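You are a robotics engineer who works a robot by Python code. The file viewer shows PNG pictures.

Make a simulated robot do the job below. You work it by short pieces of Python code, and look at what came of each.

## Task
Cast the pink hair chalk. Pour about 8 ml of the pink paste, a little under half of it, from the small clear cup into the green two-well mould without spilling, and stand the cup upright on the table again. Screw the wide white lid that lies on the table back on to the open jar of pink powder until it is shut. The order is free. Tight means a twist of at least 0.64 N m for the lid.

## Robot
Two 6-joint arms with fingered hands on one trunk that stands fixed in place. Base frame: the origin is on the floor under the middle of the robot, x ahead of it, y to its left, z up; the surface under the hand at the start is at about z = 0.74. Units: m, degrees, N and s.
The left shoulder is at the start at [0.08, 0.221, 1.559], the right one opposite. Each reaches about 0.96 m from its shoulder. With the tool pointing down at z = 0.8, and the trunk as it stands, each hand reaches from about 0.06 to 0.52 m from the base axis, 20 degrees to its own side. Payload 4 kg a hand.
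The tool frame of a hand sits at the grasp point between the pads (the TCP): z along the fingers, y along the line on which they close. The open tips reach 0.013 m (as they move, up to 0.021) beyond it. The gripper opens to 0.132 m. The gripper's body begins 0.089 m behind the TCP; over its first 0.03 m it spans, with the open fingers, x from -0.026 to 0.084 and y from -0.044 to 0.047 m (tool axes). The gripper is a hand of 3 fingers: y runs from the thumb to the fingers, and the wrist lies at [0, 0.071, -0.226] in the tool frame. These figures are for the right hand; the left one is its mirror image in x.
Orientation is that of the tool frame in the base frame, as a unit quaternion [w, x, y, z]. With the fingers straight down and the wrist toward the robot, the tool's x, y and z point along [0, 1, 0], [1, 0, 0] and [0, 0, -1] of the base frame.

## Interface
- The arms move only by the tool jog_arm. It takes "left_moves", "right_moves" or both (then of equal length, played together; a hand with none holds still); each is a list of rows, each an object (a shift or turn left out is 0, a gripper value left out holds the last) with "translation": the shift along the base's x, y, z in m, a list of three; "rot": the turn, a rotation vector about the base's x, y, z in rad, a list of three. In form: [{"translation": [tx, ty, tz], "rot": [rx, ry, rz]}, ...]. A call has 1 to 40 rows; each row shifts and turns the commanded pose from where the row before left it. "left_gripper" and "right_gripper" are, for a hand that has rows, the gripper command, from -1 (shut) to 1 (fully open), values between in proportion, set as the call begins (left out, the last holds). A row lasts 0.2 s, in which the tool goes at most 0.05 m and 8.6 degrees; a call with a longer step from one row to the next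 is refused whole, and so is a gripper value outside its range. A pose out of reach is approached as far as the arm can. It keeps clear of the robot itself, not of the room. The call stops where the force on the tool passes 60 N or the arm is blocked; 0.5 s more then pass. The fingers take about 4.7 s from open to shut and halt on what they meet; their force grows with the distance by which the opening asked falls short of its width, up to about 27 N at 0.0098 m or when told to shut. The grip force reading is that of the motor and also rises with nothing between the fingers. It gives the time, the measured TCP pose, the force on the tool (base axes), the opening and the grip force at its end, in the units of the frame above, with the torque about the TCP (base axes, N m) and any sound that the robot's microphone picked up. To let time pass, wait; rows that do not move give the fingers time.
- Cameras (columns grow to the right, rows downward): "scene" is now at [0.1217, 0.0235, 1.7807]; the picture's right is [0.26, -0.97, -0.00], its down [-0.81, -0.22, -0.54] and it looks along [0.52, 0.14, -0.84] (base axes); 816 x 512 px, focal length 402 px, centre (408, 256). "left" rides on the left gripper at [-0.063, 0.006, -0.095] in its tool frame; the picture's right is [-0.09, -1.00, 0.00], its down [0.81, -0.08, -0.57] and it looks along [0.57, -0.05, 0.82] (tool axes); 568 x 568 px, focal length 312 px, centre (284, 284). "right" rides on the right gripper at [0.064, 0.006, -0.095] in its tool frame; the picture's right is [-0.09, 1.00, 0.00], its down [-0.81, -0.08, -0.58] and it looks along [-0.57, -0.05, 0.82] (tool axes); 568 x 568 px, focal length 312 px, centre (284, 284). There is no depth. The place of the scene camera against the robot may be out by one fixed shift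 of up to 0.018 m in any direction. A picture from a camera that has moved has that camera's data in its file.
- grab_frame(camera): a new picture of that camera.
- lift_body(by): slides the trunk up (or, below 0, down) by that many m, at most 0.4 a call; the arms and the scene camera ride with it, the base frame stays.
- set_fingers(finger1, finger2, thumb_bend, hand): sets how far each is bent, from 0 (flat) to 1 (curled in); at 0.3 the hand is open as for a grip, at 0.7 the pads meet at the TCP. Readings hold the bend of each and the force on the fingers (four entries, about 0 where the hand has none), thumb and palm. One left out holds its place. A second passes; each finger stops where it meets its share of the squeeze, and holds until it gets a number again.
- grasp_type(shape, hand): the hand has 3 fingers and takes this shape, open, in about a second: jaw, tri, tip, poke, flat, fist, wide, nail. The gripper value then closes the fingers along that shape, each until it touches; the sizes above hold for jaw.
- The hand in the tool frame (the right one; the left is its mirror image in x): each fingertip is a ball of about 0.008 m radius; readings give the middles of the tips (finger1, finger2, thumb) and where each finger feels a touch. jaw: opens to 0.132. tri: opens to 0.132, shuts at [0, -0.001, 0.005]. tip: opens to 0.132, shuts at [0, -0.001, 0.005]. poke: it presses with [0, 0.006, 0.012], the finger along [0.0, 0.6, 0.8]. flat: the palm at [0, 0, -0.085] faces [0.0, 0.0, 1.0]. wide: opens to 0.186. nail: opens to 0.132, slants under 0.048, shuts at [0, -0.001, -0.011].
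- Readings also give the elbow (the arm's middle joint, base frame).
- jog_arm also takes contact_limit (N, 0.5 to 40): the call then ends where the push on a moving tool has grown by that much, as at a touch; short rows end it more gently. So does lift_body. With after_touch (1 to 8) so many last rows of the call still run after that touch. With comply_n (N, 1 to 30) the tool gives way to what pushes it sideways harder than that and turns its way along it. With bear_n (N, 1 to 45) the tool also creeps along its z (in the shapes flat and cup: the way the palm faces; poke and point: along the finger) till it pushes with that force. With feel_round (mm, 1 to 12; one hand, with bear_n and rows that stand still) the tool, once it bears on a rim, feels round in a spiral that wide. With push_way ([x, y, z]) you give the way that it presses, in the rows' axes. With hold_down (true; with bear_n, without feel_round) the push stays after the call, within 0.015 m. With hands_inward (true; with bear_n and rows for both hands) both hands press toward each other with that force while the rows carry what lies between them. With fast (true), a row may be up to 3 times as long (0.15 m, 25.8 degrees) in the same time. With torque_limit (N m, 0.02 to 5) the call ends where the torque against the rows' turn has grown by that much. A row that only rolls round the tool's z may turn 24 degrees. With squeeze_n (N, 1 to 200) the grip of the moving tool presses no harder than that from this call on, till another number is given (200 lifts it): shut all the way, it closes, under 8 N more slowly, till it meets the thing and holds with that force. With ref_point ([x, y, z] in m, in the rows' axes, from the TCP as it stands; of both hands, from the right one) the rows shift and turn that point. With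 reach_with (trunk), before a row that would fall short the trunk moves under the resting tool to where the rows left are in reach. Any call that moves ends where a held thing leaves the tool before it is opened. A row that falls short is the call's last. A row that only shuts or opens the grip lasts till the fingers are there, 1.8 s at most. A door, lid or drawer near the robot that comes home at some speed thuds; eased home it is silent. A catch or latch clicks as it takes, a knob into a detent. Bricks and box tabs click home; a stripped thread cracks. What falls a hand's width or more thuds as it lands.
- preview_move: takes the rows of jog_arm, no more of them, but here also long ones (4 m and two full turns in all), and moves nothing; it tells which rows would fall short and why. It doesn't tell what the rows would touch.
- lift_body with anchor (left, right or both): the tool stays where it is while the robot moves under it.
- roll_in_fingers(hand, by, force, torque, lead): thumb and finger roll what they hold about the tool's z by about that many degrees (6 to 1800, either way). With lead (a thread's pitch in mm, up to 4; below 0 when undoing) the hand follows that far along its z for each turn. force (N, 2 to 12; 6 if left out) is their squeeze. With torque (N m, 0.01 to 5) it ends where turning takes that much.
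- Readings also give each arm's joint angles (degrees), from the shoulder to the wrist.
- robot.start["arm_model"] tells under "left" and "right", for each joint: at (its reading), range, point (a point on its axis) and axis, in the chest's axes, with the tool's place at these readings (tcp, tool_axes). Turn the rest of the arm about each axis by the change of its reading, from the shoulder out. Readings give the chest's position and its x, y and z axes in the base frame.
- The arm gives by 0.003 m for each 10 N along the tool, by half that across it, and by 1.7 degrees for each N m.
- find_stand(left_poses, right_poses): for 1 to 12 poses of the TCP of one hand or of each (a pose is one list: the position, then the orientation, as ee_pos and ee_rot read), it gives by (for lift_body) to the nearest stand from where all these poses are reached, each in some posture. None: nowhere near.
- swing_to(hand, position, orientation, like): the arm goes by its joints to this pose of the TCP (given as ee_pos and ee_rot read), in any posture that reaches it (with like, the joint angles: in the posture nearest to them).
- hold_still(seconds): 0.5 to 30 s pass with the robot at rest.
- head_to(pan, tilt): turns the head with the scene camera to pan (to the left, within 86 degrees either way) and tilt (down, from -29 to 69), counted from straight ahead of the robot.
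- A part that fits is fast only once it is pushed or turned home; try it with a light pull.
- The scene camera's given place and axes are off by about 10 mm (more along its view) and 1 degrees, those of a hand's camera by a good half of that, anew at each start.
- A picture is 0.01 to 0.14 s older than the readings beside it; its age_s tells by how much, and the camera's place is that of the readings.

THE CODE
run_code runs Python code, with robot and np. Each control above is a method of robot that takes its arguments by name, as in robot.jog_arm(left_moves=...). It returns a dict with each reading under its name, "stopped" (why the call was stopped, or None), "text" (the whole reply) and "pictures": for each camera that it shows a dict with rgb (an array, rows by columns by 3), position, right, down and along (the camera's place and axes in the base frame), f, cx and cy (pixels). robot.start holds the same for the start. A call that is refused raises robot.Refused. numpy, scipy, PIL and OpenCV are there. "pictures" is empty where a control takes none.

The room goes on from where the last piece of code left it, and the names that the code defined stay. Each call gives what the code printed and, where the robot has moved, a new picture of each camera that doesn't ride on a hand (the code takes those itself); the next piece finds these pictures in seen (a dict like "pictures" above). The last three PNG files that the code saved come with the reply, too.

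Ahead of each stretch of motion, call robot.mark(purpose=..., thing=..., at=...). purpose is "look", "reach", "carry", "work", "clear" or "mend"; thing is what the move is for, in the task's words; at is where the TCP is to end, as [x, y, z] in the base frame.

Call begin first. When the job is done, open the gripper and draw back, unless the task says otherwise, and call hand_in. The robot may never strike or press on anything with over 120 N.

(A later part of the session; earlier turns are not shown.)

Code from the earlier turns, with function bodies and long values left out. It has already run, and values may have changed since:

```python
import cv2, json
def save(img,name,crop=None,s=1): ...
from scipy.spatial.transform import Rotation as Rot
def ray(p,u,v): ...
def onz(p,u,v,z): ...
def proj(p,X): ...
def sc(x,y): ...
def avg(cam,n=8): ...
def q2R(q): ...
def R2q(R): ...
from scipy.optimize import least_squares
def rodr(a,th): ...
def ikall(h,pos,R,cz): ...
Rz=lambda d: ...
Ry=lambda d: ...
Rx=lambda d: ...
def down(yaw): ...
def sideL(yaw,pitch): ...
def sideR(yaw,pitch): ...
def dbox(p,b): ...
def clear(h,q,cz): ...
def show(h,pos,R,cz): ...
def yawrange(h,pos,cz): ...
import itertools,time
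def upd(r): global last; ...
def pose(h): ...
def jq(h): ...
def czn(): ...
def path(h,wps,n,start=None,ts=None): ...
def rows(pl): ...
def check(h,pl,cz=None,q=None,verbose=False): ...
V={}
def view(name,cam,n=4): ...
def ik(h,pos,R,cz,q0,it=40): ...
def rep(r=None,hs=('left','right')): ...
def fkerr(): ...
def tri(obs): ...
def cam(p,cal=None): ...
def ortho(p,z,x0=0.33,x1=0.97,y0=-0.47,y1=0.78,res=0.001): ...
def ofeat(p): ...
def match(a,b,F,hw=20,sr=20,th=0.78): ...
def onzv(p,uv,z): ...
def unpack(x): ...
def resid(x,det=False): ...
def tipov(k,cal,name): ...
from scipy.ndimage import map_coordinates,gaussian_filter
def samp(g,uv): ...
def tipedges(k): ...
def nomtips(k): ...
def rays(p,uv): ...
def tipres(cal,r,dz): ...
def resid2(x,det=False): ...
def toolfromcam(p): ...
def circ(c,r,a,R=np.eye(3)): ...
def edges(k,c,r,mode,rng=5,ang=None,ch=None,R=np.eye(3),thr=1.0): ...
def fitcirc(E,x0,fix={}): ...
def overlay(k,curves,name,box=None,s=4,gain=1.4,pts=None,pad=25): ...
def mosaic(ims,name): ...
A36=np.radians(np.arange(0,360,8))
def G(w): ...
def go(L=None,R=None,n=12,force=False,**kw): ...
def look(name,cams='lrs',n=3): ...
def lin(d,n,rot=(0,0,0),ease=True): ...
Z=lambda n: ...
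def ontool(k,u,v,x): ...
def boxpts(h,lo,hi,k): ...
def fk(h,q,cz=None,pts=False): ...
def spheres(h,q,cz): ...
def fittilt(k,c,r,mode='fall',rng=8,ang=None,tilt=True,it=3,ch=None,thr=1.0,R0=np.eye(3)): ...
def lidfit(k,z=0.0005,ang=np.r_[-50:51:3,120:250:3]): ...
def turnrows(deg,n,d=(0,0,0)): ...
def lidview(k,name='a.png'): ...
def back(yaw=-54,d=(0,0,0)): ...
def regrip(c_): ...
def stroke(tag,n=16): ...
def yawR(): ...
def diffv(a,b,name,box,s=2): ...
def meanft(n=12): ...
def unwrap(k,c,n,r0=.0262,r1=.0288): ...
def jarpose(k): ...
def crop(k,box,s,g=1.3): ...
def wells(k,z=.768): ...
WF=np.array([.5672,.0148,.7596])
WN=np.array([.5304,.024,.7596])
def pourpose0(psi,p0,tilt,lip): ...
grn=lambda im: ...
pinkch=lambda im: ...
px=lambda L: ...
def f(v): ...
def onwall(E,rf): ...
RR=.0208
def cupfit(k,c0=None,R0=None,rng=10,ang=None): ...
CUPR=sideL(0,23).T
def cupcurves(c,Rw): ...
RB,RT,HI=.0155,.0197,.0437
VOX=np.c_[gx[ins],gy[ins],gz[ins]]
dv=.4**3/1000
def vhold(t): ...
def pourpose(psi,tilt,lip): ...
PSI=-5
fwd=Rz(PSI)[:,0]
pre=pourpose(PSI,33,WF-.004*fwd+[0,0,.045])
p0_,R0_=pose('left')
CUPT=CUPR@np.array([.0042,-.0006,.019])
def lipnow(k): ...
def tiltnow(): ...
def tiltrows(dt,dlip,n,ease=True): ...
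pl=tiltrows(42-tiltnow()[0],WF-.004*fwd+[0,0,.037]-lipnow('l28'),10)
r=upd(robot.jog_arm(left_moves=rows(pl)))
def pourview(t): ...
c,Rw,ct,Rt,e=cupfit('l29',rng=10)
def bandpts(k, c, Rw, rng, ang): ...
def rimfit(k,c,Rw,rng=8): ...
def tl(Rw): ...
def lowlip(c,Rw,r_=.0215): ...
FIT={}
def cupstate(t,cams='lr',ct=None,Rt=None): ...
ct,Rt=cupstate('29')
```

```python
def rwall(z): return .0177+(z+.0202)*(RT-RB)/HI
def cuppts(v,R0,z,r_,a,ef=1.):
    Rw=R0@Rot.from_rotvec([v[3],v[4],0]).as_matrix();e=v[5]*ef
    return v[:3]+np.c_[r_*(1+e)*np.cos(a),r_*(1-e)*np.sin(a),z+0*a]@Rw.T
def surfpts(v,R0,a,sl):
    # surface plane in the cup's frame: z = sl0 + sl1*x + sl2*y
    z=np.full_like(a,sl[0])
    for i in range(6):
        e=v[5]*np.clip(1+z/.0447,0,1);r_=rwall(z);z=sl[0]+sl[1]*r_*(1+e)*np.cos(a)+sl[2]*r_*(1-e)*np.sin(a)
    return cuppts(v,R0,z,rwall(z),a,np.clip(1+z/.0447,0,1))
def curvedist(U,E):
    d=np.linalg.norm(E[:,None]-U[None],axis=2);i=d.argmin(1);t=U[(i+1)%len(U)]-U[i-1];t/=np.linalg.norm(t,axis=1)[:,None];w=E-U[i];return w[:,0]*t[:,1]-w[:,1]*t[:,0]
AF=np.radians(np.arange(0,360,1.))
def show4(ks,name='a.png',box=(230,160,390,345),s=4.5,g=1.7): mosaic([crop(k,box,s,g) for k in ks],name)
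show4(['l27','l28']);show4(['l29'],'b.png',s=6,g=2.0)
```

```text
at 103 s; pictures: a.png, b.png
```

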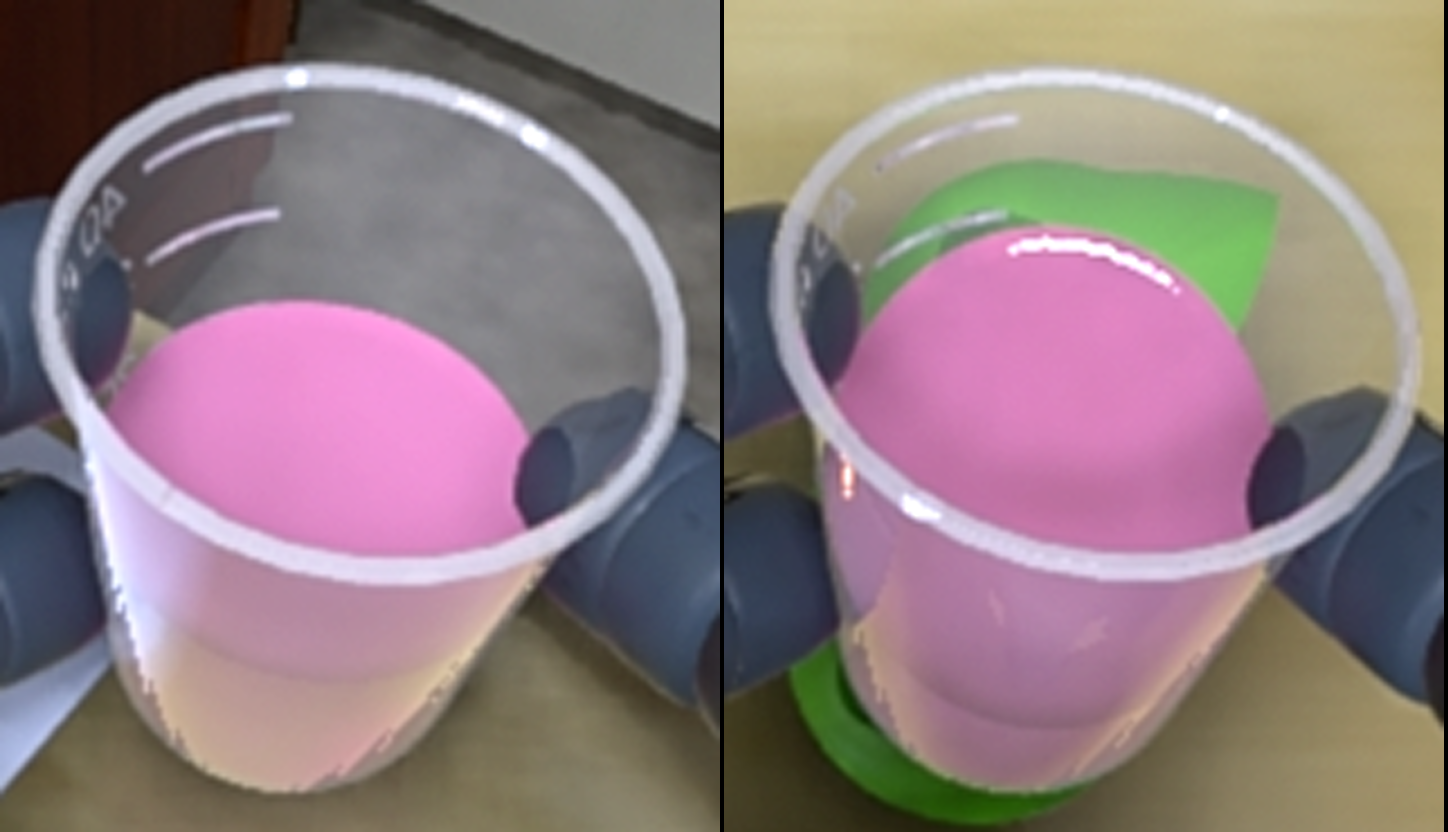

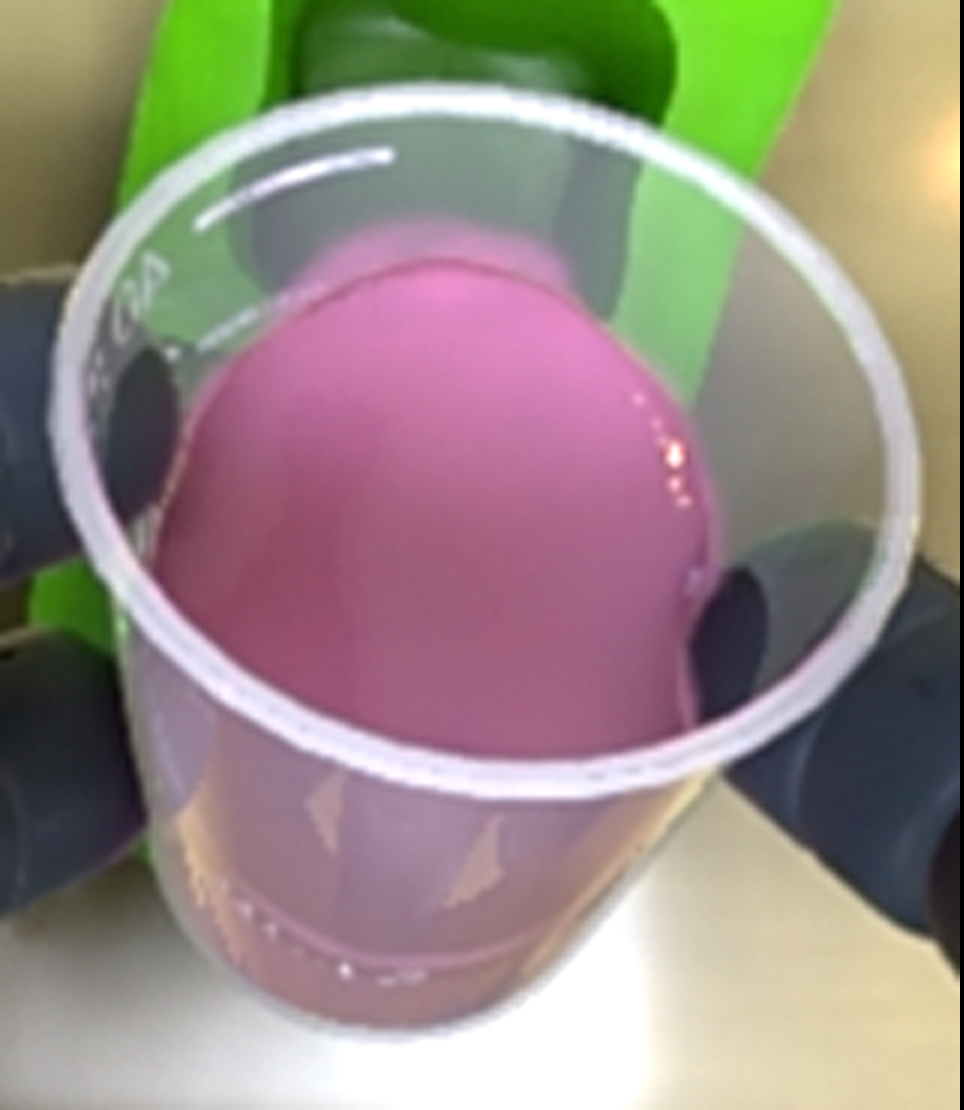

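```python
def P2(L,s,o=(230,160),dx=0): return np.array(o)+(np.array(L,float)-[dx,0])/s
MAN={'l27':dict(base=P2([(135,720),(180,765),(250,790),(320,792),(380,775),(435,730)],4.5),surf=P2([(125,395),(200,322),(300,300),(400,322),(480,372),(520,425),(230,660),(330,682),(410,676)],4.5)),
 'l28':dict(base=P2([(865,720),(915,765),(980,789),(1050,792),(1110,775),(1165,728)],4.5,dx=724),surf=P2([(860,350),(930,263),(1040,225),(1150,252),(1230,330),(1265,405),(950,700),(1050,727),(1130,718)],4.5,dx=724)),
 'l29':dict(base=P2([(175,930),(240,1000),(330,1034),(420,1037),(500,1012),(570,955)],6),surf=P2([(200,425),(300,310),(430,258),(560,298),(660,390),(710,500),(280,925),(420,962),(510,950)],6))}
def volplane(sl): return (VOX[:,2]<sl[0]+sl[1]*VOX[:,0]+sl[2]*VOX[:,1]+(np.random.rand(len(VOX))-.5)*.0004).sum()*dv
FULL={}
def fullfit(k,name=None):
    p=cam(V[k]);c,R0=FIT[k];Er=bandpts(k,c,R0,3,np.arange(0,360,3));m=MAN[k]
    def f(v): return np.r_[curvedist(proj(p,cuppts(v,R0,0,RR,AF)),Er)/.5,curvedist(proj(p,cuppts(v,R0,-.0447,.01615,AF,0)),m['base'])/.3]
    s=least_squares(f,np.r_[c,0,0,0],loss='soft_l1',x_scale=[.001]*3+[.02]*3,diff_step=None);v=s.x;Rw=R0@Rot.from_rotvec([v[3],v[4],0]).as_matrix()
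    n=Rw[2];s0=np.array([-.0202,-n[0]/n[2],-n[1]/n[2]]);R00=sideL(0,23)
    print(k,'tilt',tl(Rw),'oval %.3f'%v[5],'in hand',R00@V[k]['tR'].T@(v[:3]-V[k]['tp']),np.degrees((R00@V[k]['tR'].T@Rw)[:2,2]),'res %.2f'%np.abs(s.fun).mean(),'lip',lowlip(v[:3],Rw)-WF)
    g=lambda sl:curvedist(proj(p,surfpts(v,R0,AF,sl)),m['surf'])
    a=least_squares(lambda h:g([h[0],s0[1],s0[2]]),[s0[0]],x_scale=.001);b=least_squares(g,[a.x[0],*s0[1:]],x_scale=[.001,.05,.05])
    print('    level plane: V %.2f res %.2f | free plane: V %.2f slope %.1f res %.2f'%(volplane([a.x[0],*s0[1:]]),np.abs(a.fun).mean(),volplane(b.x),np.degrees(np.arctan(b.x[1])),np.abs(b.fun).mean()),b.x)
    FULL[k]=(v,R0,Rw)
    return overlay(k,[cuppts(v,R0,0,RR,A36),cuppts(v,R0,-.0447,.01615,A36,0),surfpts(v,R0,A36,b.x),surfpts(v,R0,A36,[a.x[0],*s0[1:]])],name,box=(230,160,390,345),s=4,gain=1.6)
ims=[fullfit(k) for k in['l27','l28','l29']];mosaic(ims[1:],'a.png')
```

```text
l27 tilt (0.24, -46.3) oval 0.019 in hand [0.0032 0.0002 0.02  ] [-0.1211 -0.2201] res 0.29 lip [0.3701 0.2744 0.024 ]
    level plane: V 20.22 res 0.48 | free plane: V 20.18 slope 0.3 res 0.51 [-0.0205  0.0052 -0.0089]
l28 tilt (25.31, -6.9) oval 0.018 in hand [ 0.0035 -0.0006  0.02  ] [ 0.1921 -0.7497] res 0.27 lip [-0.0008  0.003   0.0724]
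    level plane: V 19.62 res 0.53 | free plane: V 19.31 slope 26.7 res 0.42 [-0.0216  0.5029 -0.0034]
l29 tilt (38.88, -6.8) oval 0.012 in hand [ 0.0031 -0.0002  0.0193] [-2.8631 -0.8884] res 0.31 lip [-0.0041 -0.0012  0.0384]
    level plane: V 16.94 res 2.28 | free plane: V 19.67 slope 30.4 res 0.65 [-0.0213  0.5872 -0.0348]
at 103 s; pictures: a.png
```

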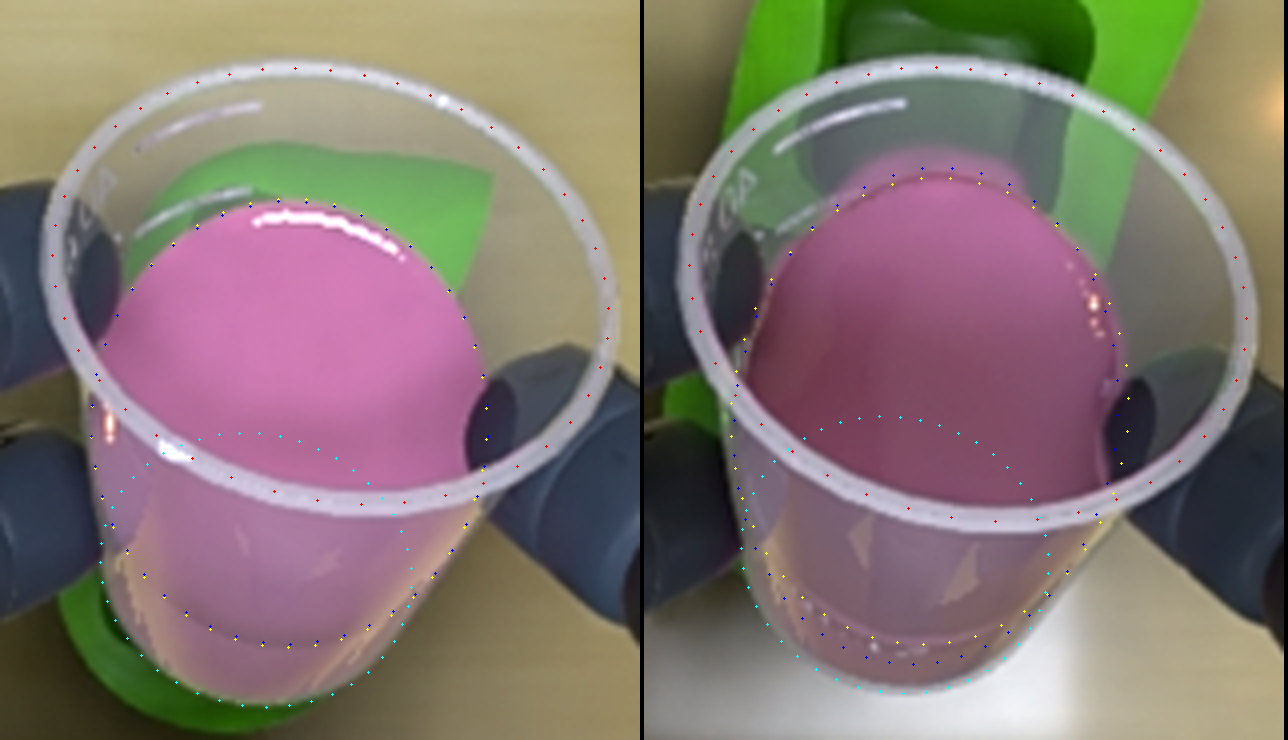

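```python
look('30','lr',n=1);show4(['l29','l30'],s=4.5,g=1.9)
mosaic([crop('r29',(260,360,370,490),6),crop('r30',(260,360,370,490),6)],'b.png')
```

```text
left tcp by cam [0.5314 0.0173 0.7992]
  right tcp by cam [ 0.6996 -0.1518  0.8534]
at 103 s; pictures: a.png, b.png
```

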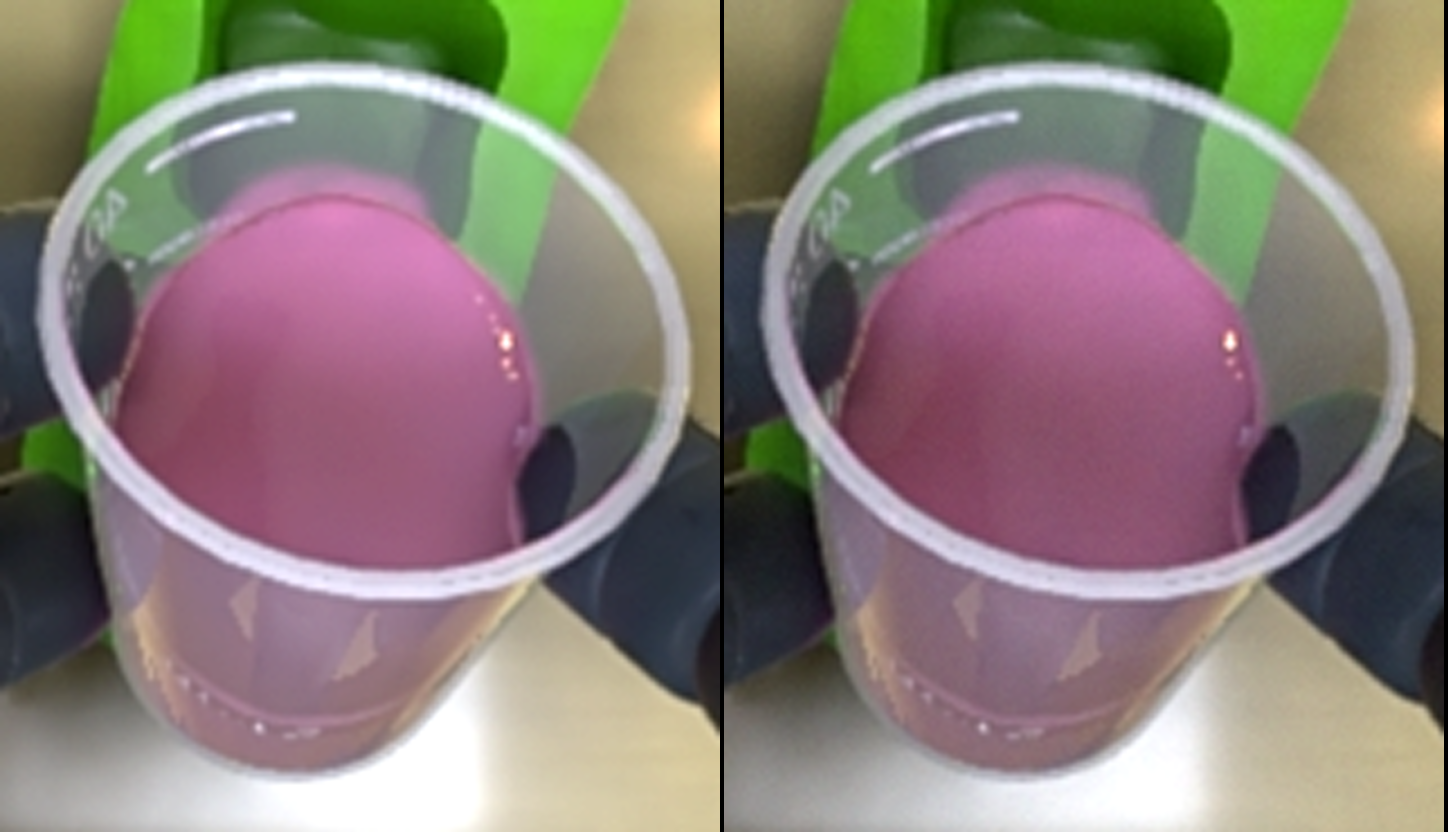

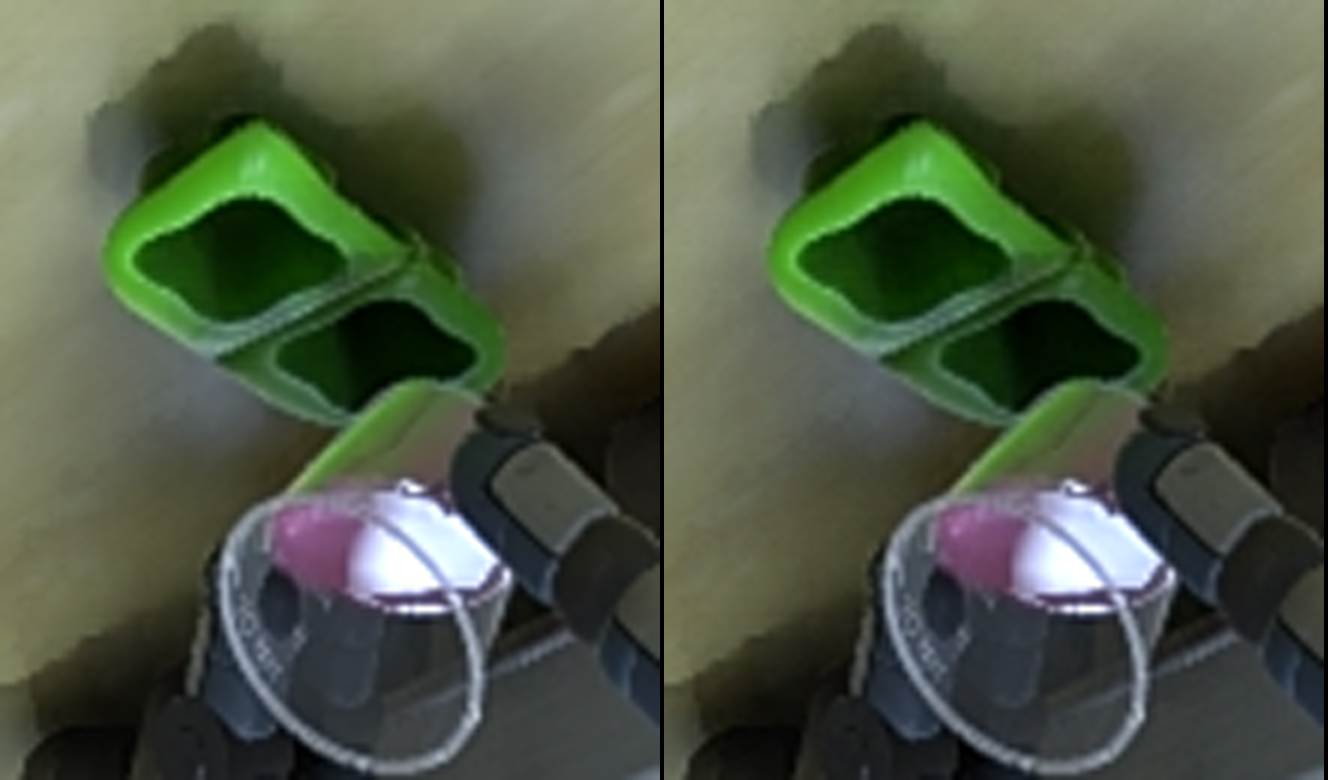

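```python
v,R0_c,Rw=FULL['l29'];p=V['l29'];CUPT=p['tR'].T@(v[:3]-p['tp']);CUPR=p['tR'].T@Rw;print(tiltnow(),lipnow('l29')-WF)
pl=tiltrows(11,[.001,-.001,-.006],11);check('left',pl)
r=upd(robot.jog_arm(left_moves=rows(pl)+Z(4)));rep(r,['left'])
def pv(t,n=1):
    look(t,'lr',n=n);cupstate(t,'l');print('tilt by hand',tiltnow(),'lip',lipnow('l'+t)-WF)
    mosaic([crop('l'+t,(220,100,400,345),4,1.7),crop('r'+t,(265,365,365,487),8,1.4)],'a.png')
pv('31')
```

```text
(np.float64(38.83815608686936), np.float64(-6.655806259676235)) [-0.004  -0.0006  0.0384]
left end q [ -18.   13.  113.   36. -100.  112.] maxerr 0.0001 max dq 1 clear (0.055, 'palm', 'carton') step 0.000 1.4
t 106.2 stopped None cz 1.2092
  left [0.534, 0.0162, 0.7981] [0.122, 0.045, 0.991, -0.005] F [0.0, -0.2, -0.9] T [0.02, 0.0, -0.02] w 0.0292 g 5.7 ff [4.1, 2.2, 0.0, 0.0, 6.3, 0.1] q [-17.9, 12.9, 0.0, 112.3, 36.3, -99.4, 112.0]
   > left_mean force: [0.16, 0.2, -0.09]
   > left_touch: [[-0.0113, 0.0179, 0.0032], [0.0106, 0.0167, 0.006], [-0.0005, -0.0167, 0.0033]]
   > right_mean force: [0.1, -0.49, 0.21]
   > left joints allow a turn about the tool's z of: [20.0, -60.0]
  left tcp by cam [0.5335 0.0153 0.7982]
  right tcp by cam [ 0.6996 -0.1518  0.8534]
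31 L: tilt (48.42, -6.6) in hand [ 0.0038 -0.0004  0.0184] [-4.5162 -0.9959] lip-WF [-0.0026 -0.0031  0.0306] 0.29 120
tilt by hand (np.float64(50.10865997605483), np.float64(-6.401584789699513)) lip [-0.0027 -0.0025  0.0312]
at 106 s; pictures: scene, a.png
```

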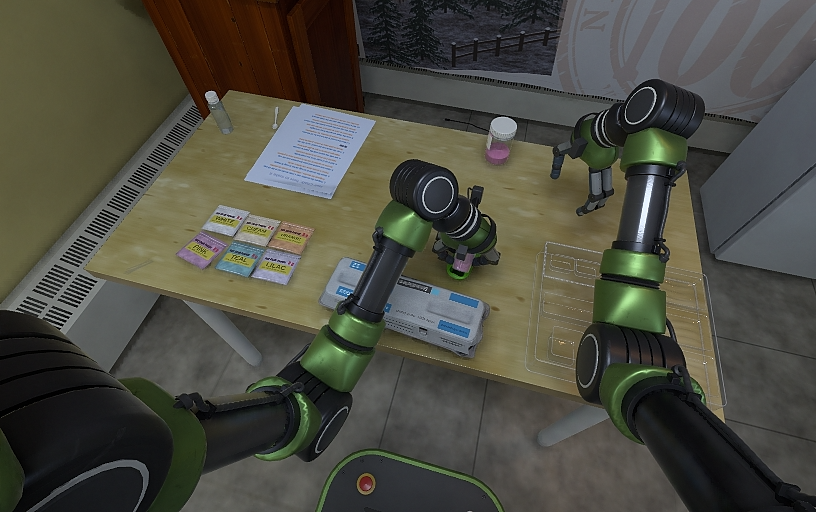

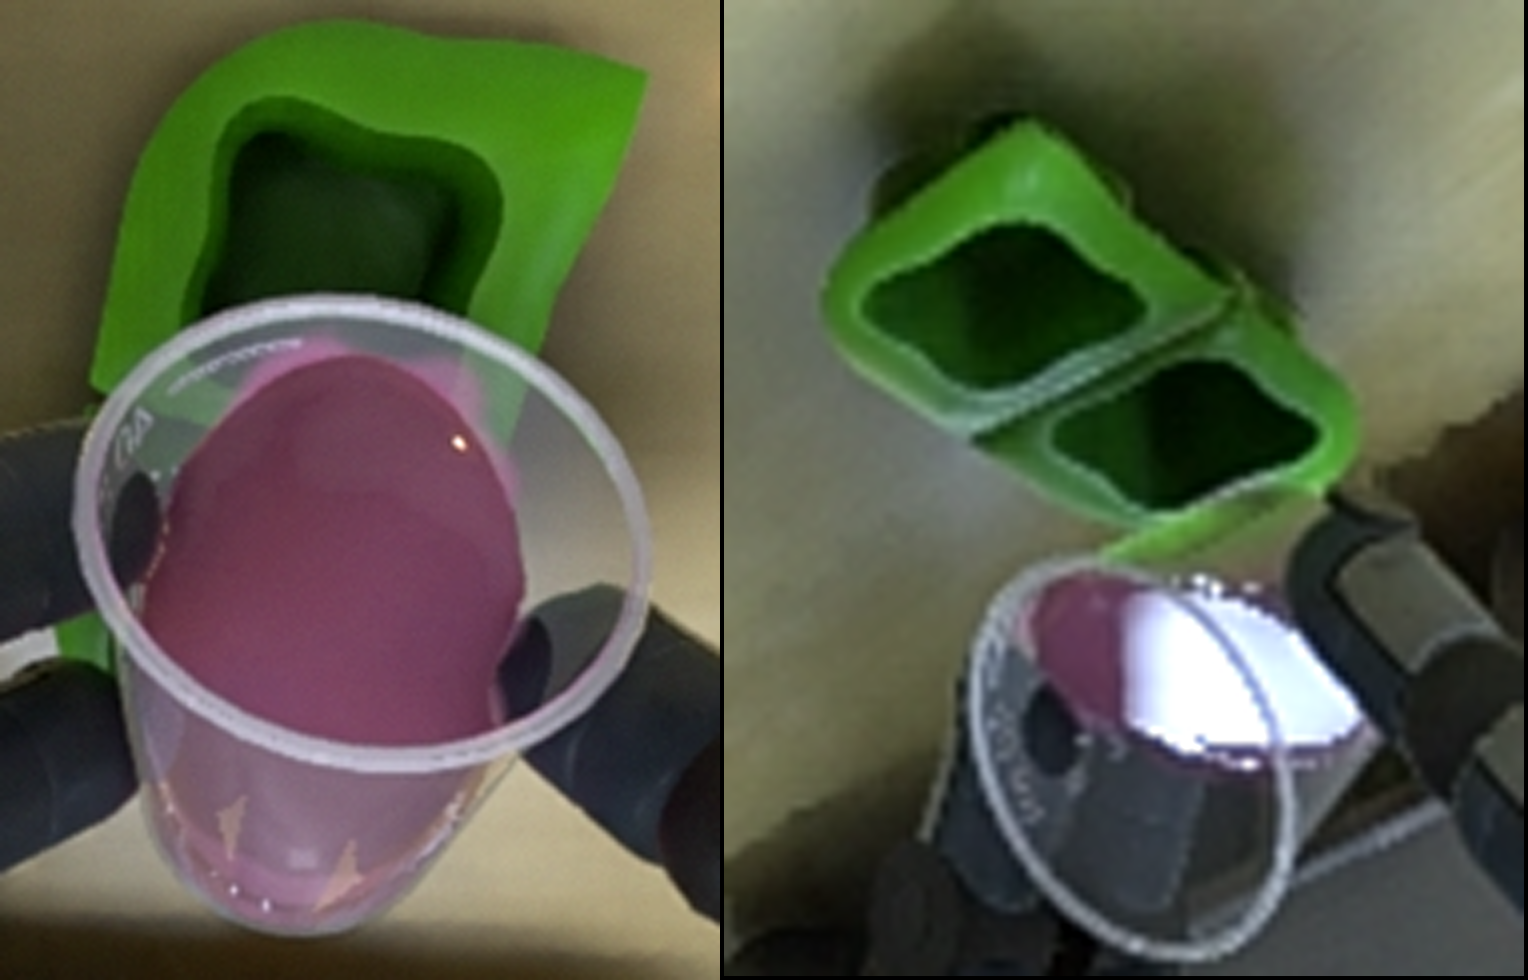

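```python
look('31','l',n=8)
def wellortho(k,z,g=2.5,cx=None):
    o=np.clip(ortho(cam(V[k]),z,WF[0]-.025,WF[0]+.025,WF[1]-.027,WF[1]+.023,.0001)*float(g),0,255).astype(np.uint8).copy()
    for i in range(0,500,50):
        for j in range(0,500,50):cv2.circle(o,(i,j),1,(255,255,255),-1)
    return o[:500,:500]
mosaic([wellortho('l31',.7596),wellortho('l31',.742,4),wellortho('l29',.742,3)],'b.png')
pl=tiltrows(5,[0,0,-.003],7);check('left',pl)
r=upd(robot.jog_arm(left_moves=rows(pl)+Z(3)));rep(r,['left'])
pv('32')
```

```text
left tcp by cam [0.5335 0.0153 0.7982]
left end q [ -17.   16.  109.   38. -103.  115.] maxerr 0.0001 max dq 1 clear (0.058, 'fa', 'carton') step 0.000 1.0
t 108.4 stopped None cz 1.2092
  left [0.5338, 0.0158, 0.7971] [0.084, 0.046, 0.995, -0.003] F [0.3, -0.6, -1.0] T [0.01, 0.0, 0.0] w 0.0292 g 5.7 ff [4.1, 2.3, 0.1, 0.0, 6.3, 0.0] q [-17.3, 15.6, 0.0, 109.0, 38.0, -102.5, 114.6]
   > left_mean force: [-0.1, -0.39, -0.4]
   > left_touch: [[-0.0106, 0.0183, 0.003], [0.0116, 0.0173, 0.0054], [0.0004, -0.0167, 0.0036]]
   > right_mean force: [0.03, -0.14, -0.11]
   > left joints allow a turn about the tool's z of: [20.0, -60.0]
  left tcp by cam [0.5351 0.0147 0.7967]
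  right tcp by cam [ 0.6996 -0.1519  0.8534]
32 L: tilt (52.96, -6.7) in hand [ 0.0038 -0.0004  0.0184] [-4.6166 -1.0565] lip-WF [-0.0018 -0.0037  0.0265] 0.29 111
tilt by hand (np.float64(54.49573427271942), np.float64(-6.448716098740022)) lip [-0.0019 -0.0031  0.0272]
at 108 s; pictures: scene, b.png, a.png
```

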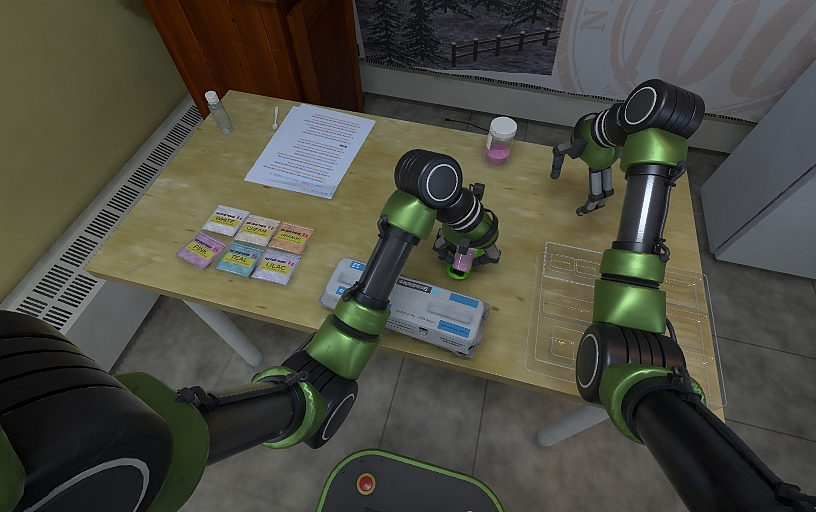

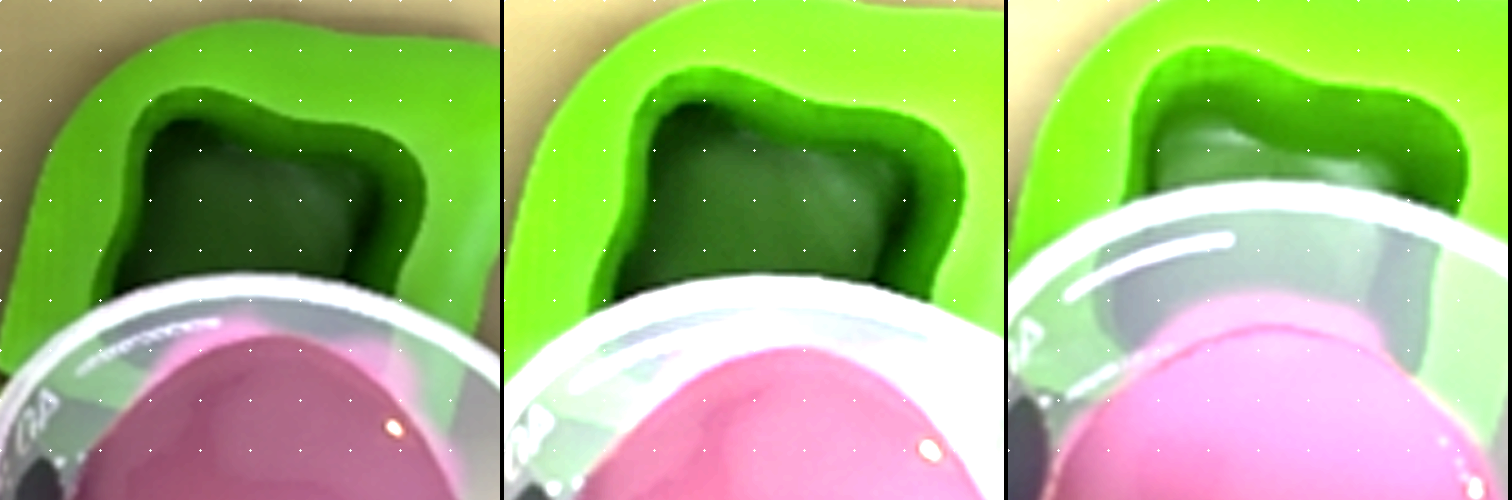

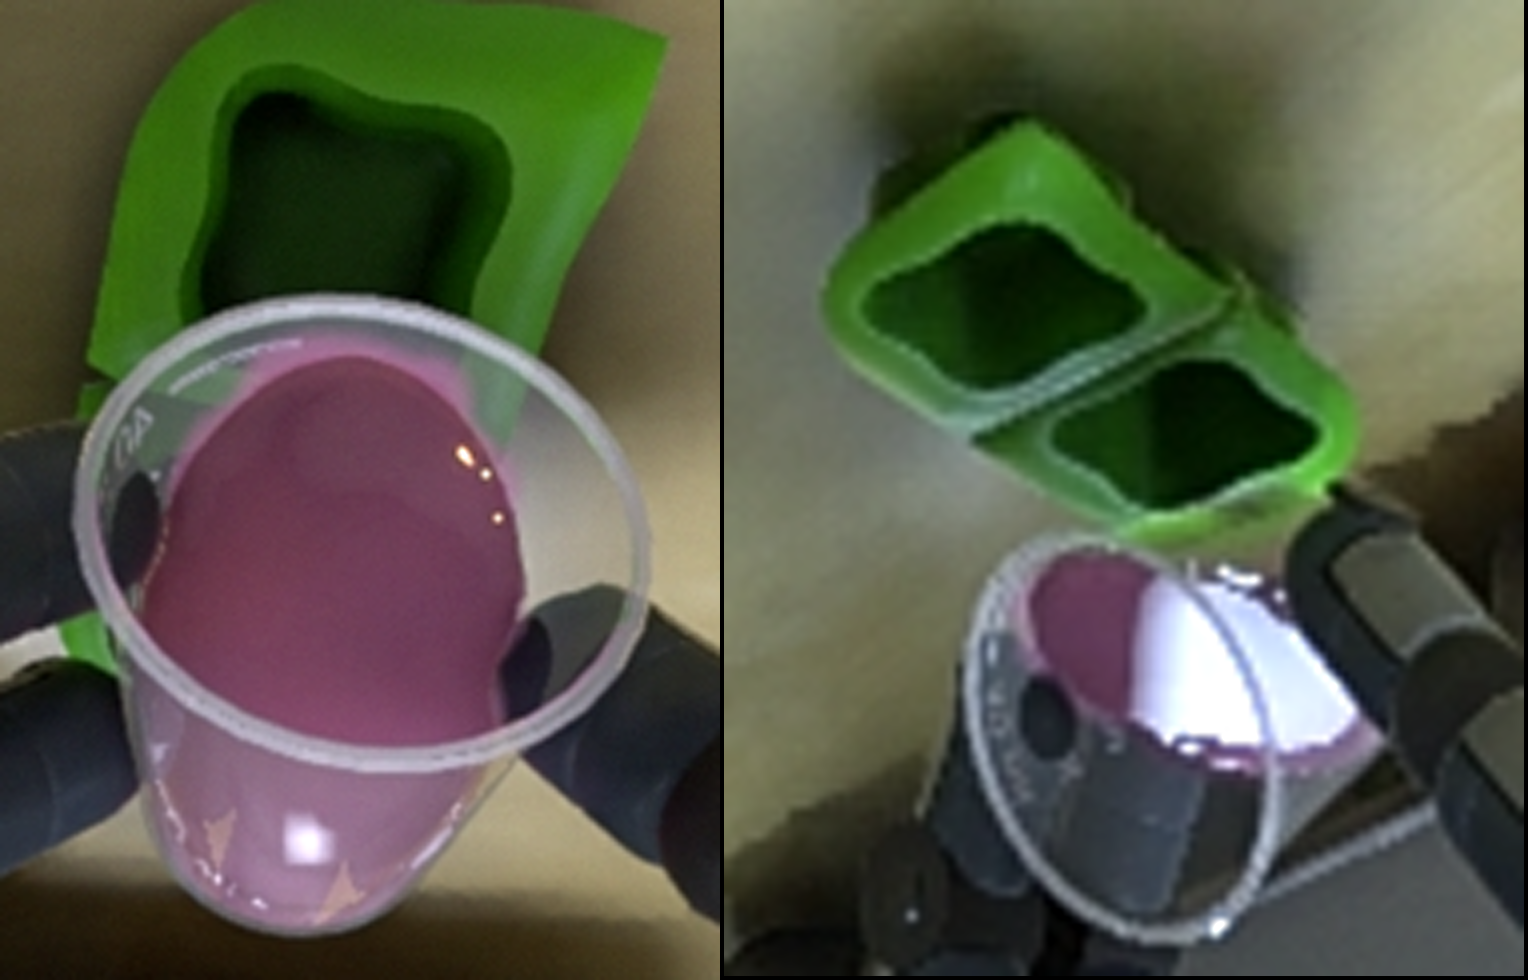

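```python
pl=tiltrows(2,[-.001,.0005,-.001],5,ease=False)
r=upd(robot.jog_arm(left_moves=rows(pl)+Z(5)));rep(r,['left'])
pv('33')
```

```text
t 110.5 stopped None cz 1.2092
  left [0.5326, 0.0155, 0.7988] [0.065, 0.045, 0.997, -0.003] F [-1.0, -0.2, -0.6] T [-0.01, 0.03, -0.01] w 0.0292 g 6.0 ff [4.1, 2.2, 0.0, 0.0, 6.3, 0.0] q [-17.1, 16.5, 0.0, 107.9, 38.7, -103.7, 115.7]
   > left_mean force: [0.27, 0.06, -0.25]
   > left_touch: [[-0.0107, 0.0181, 0.0033], [0.0108, 0.0169, 0.0064], [0.0007, -0.0176, 0.0029]]
   > right_mean force: [0.01, 0.01, 0.14]
   > left joints allow a turn about the tool's z of: [20.0, -60.0]
  left tcp by cam [0.5334 0.0169 0.7976]
  right tcp by cam [ 0.6997 -0.1519  0.8534]
33 L: tilt (55.12, -6.5) in hand [ 0.0038 -0.0004  0.0184] [-4.402  -0.9891] lip-WF [-0.004  -0.0014  0.0264] 0.35 108
tilt by hand (np.float64(56.67910102217331), np.float64(-6.22738117874116)) lip [-0.0039 -0.0009  0.0272]
at 111 s; pictures: scene, a.png
```

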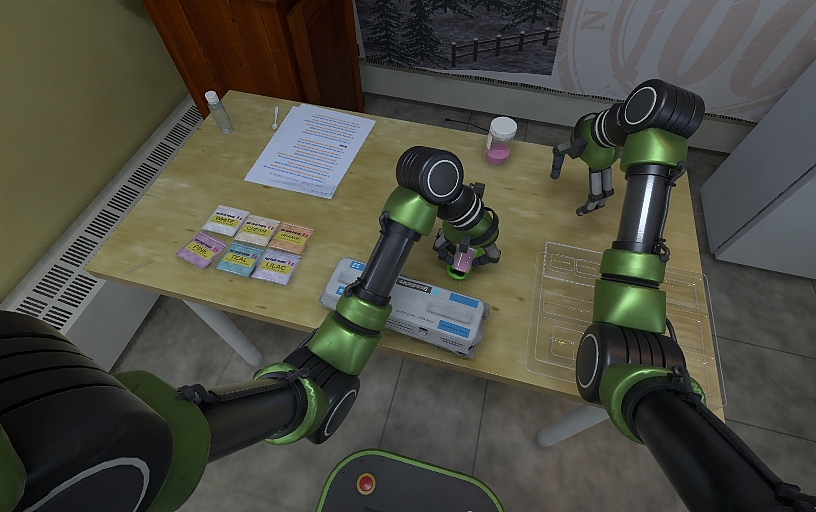

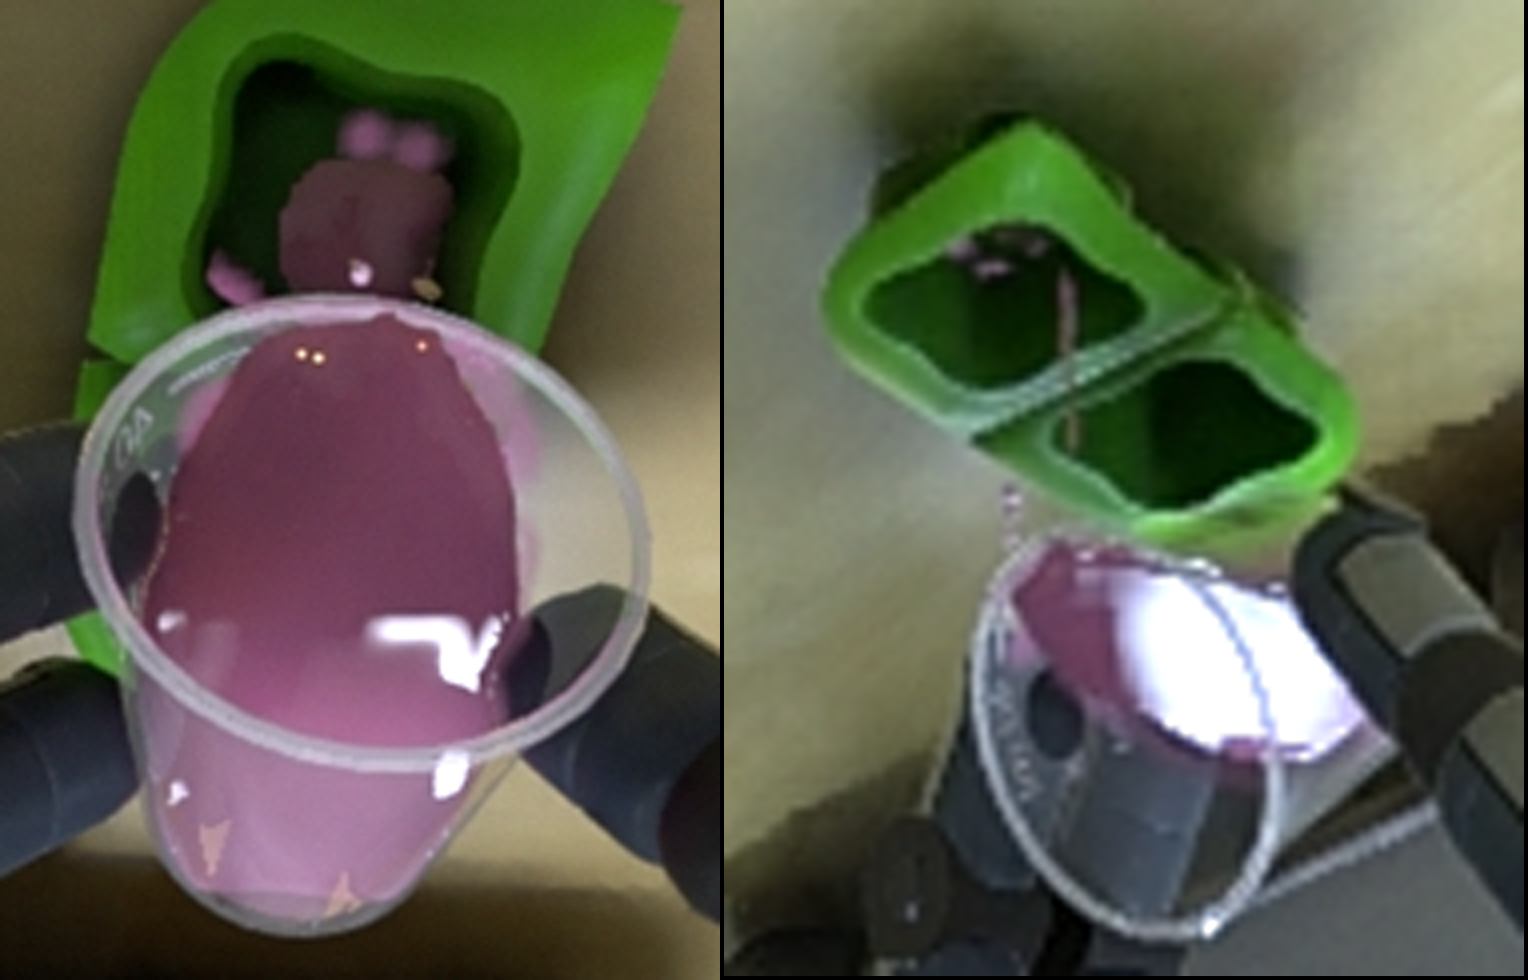

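```python
pl=tiltrows(0.5,[.002,.001,-.0005],2,ease=False)
r=upd(robot.jog_arm(left_moves=rows(pl)+Z(5)));rep(r,['left'])
def pv(t,n=1):
    look(t,'lr',n=n)
    mosaic([crop('l'+t,(220,70,400,345),3.6,1.8),crop('r'+t,(265,365,365,487),8,1.4)],'a.png');print('tilt by hand',tiltnow(),'lip',lipnow('l'+t)-WF)
pv('34')
```

```text
t 113.9 stopped None cz 1.2092
  left [0.5345, 0.0172, 0.7983] [0.059, 0.045, 0.997, -0.001] F [0.2, 0.3, -0.3] T [-0.02, -0.02, 0.01] w 0.0292 g 6.2 ff [4.1, 2.0, 0.0, 0.0, 6.3, 0.0] q [-16.9, 17.1, 0.0, 107.2, 38.8, -104.4, 115.9]
   > left_mean force: [0.02, -0.08, -0.4]
   > left_touch: [[-0.0109, 0.0185, 0.0032], [0.011, 0.0171, 0.0055], [-0.0008, -0.0172, 0.0032]]
   > right_mean force: [0.0, 0.21, -0.13]
   > left joints allow a turn about the tool's z of: [20.0, -60.0]
  left tcp by cam [0.5336 0.018  0.7975]
  right tcp by cam [ 0.6997 -0.1519  0.8534]
tilt by hand (np.float64(57.37868518078495), np.float64(-6.333929458334563)) lip [-0.0039  0.0003  0.0266]
at 115 s; pictures: scene, a.png
```

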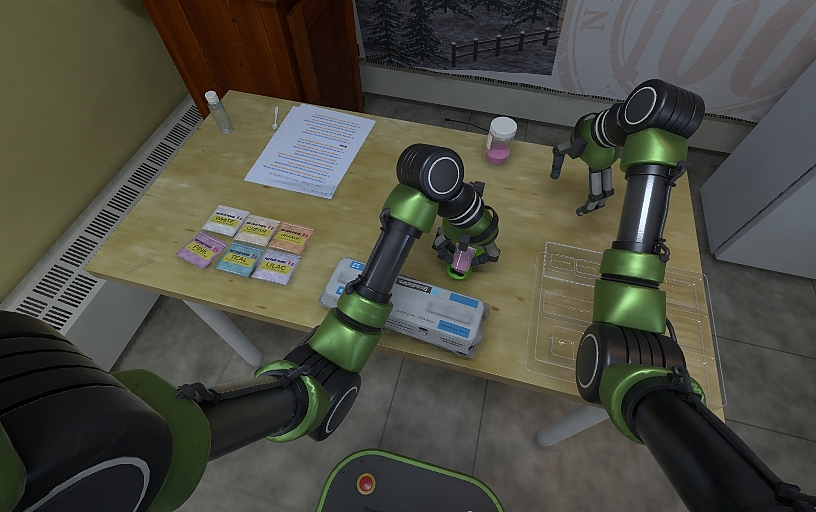

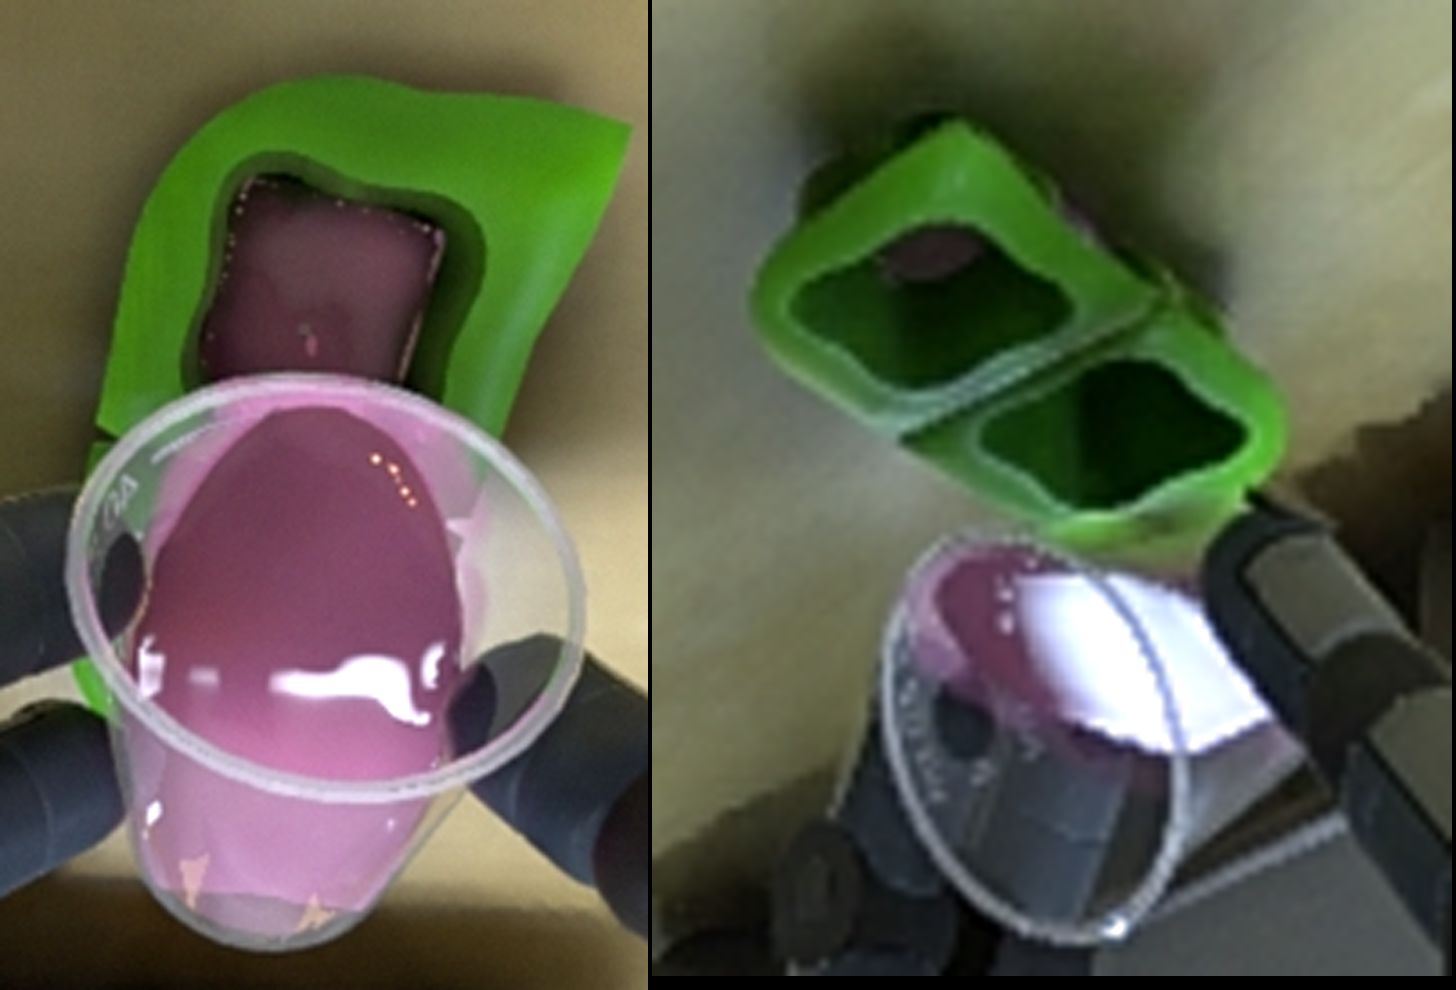

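```python
pv('35',8);look('35','s',n=4)
def opening(k,z=.7596):
    o=ortho(cam(V[k]),z,WF[0]-.025,WF[0]+.025,WF[1]-.027,WF[1]+.023,.0001)[:500,:500].astype(float);return o
mosaic([wellortho('l35',.7596,2.2),wellortho('r35',.7596,1.8),crop('r35',(290,375,340,425),10,2.2)],'b.png')
save(np.vstack([np.hstack([wellortho(k,z,2.6) for z in(.744,.747,.750)]) for k in('l35','r35')]),'c.png')
```

```text
left tcp by cam [0.5336 0.018  0.7974]
  right tcp by cam [ 0.6997 -0.1518  0.8534]
tilt by hand (np.float64(57.37868518078495), np.float64(-6.333929458334563)) lip [-0.0039  0.0003  0.0265]
at 115 s; pictures: a.png, b.png, c.png
```

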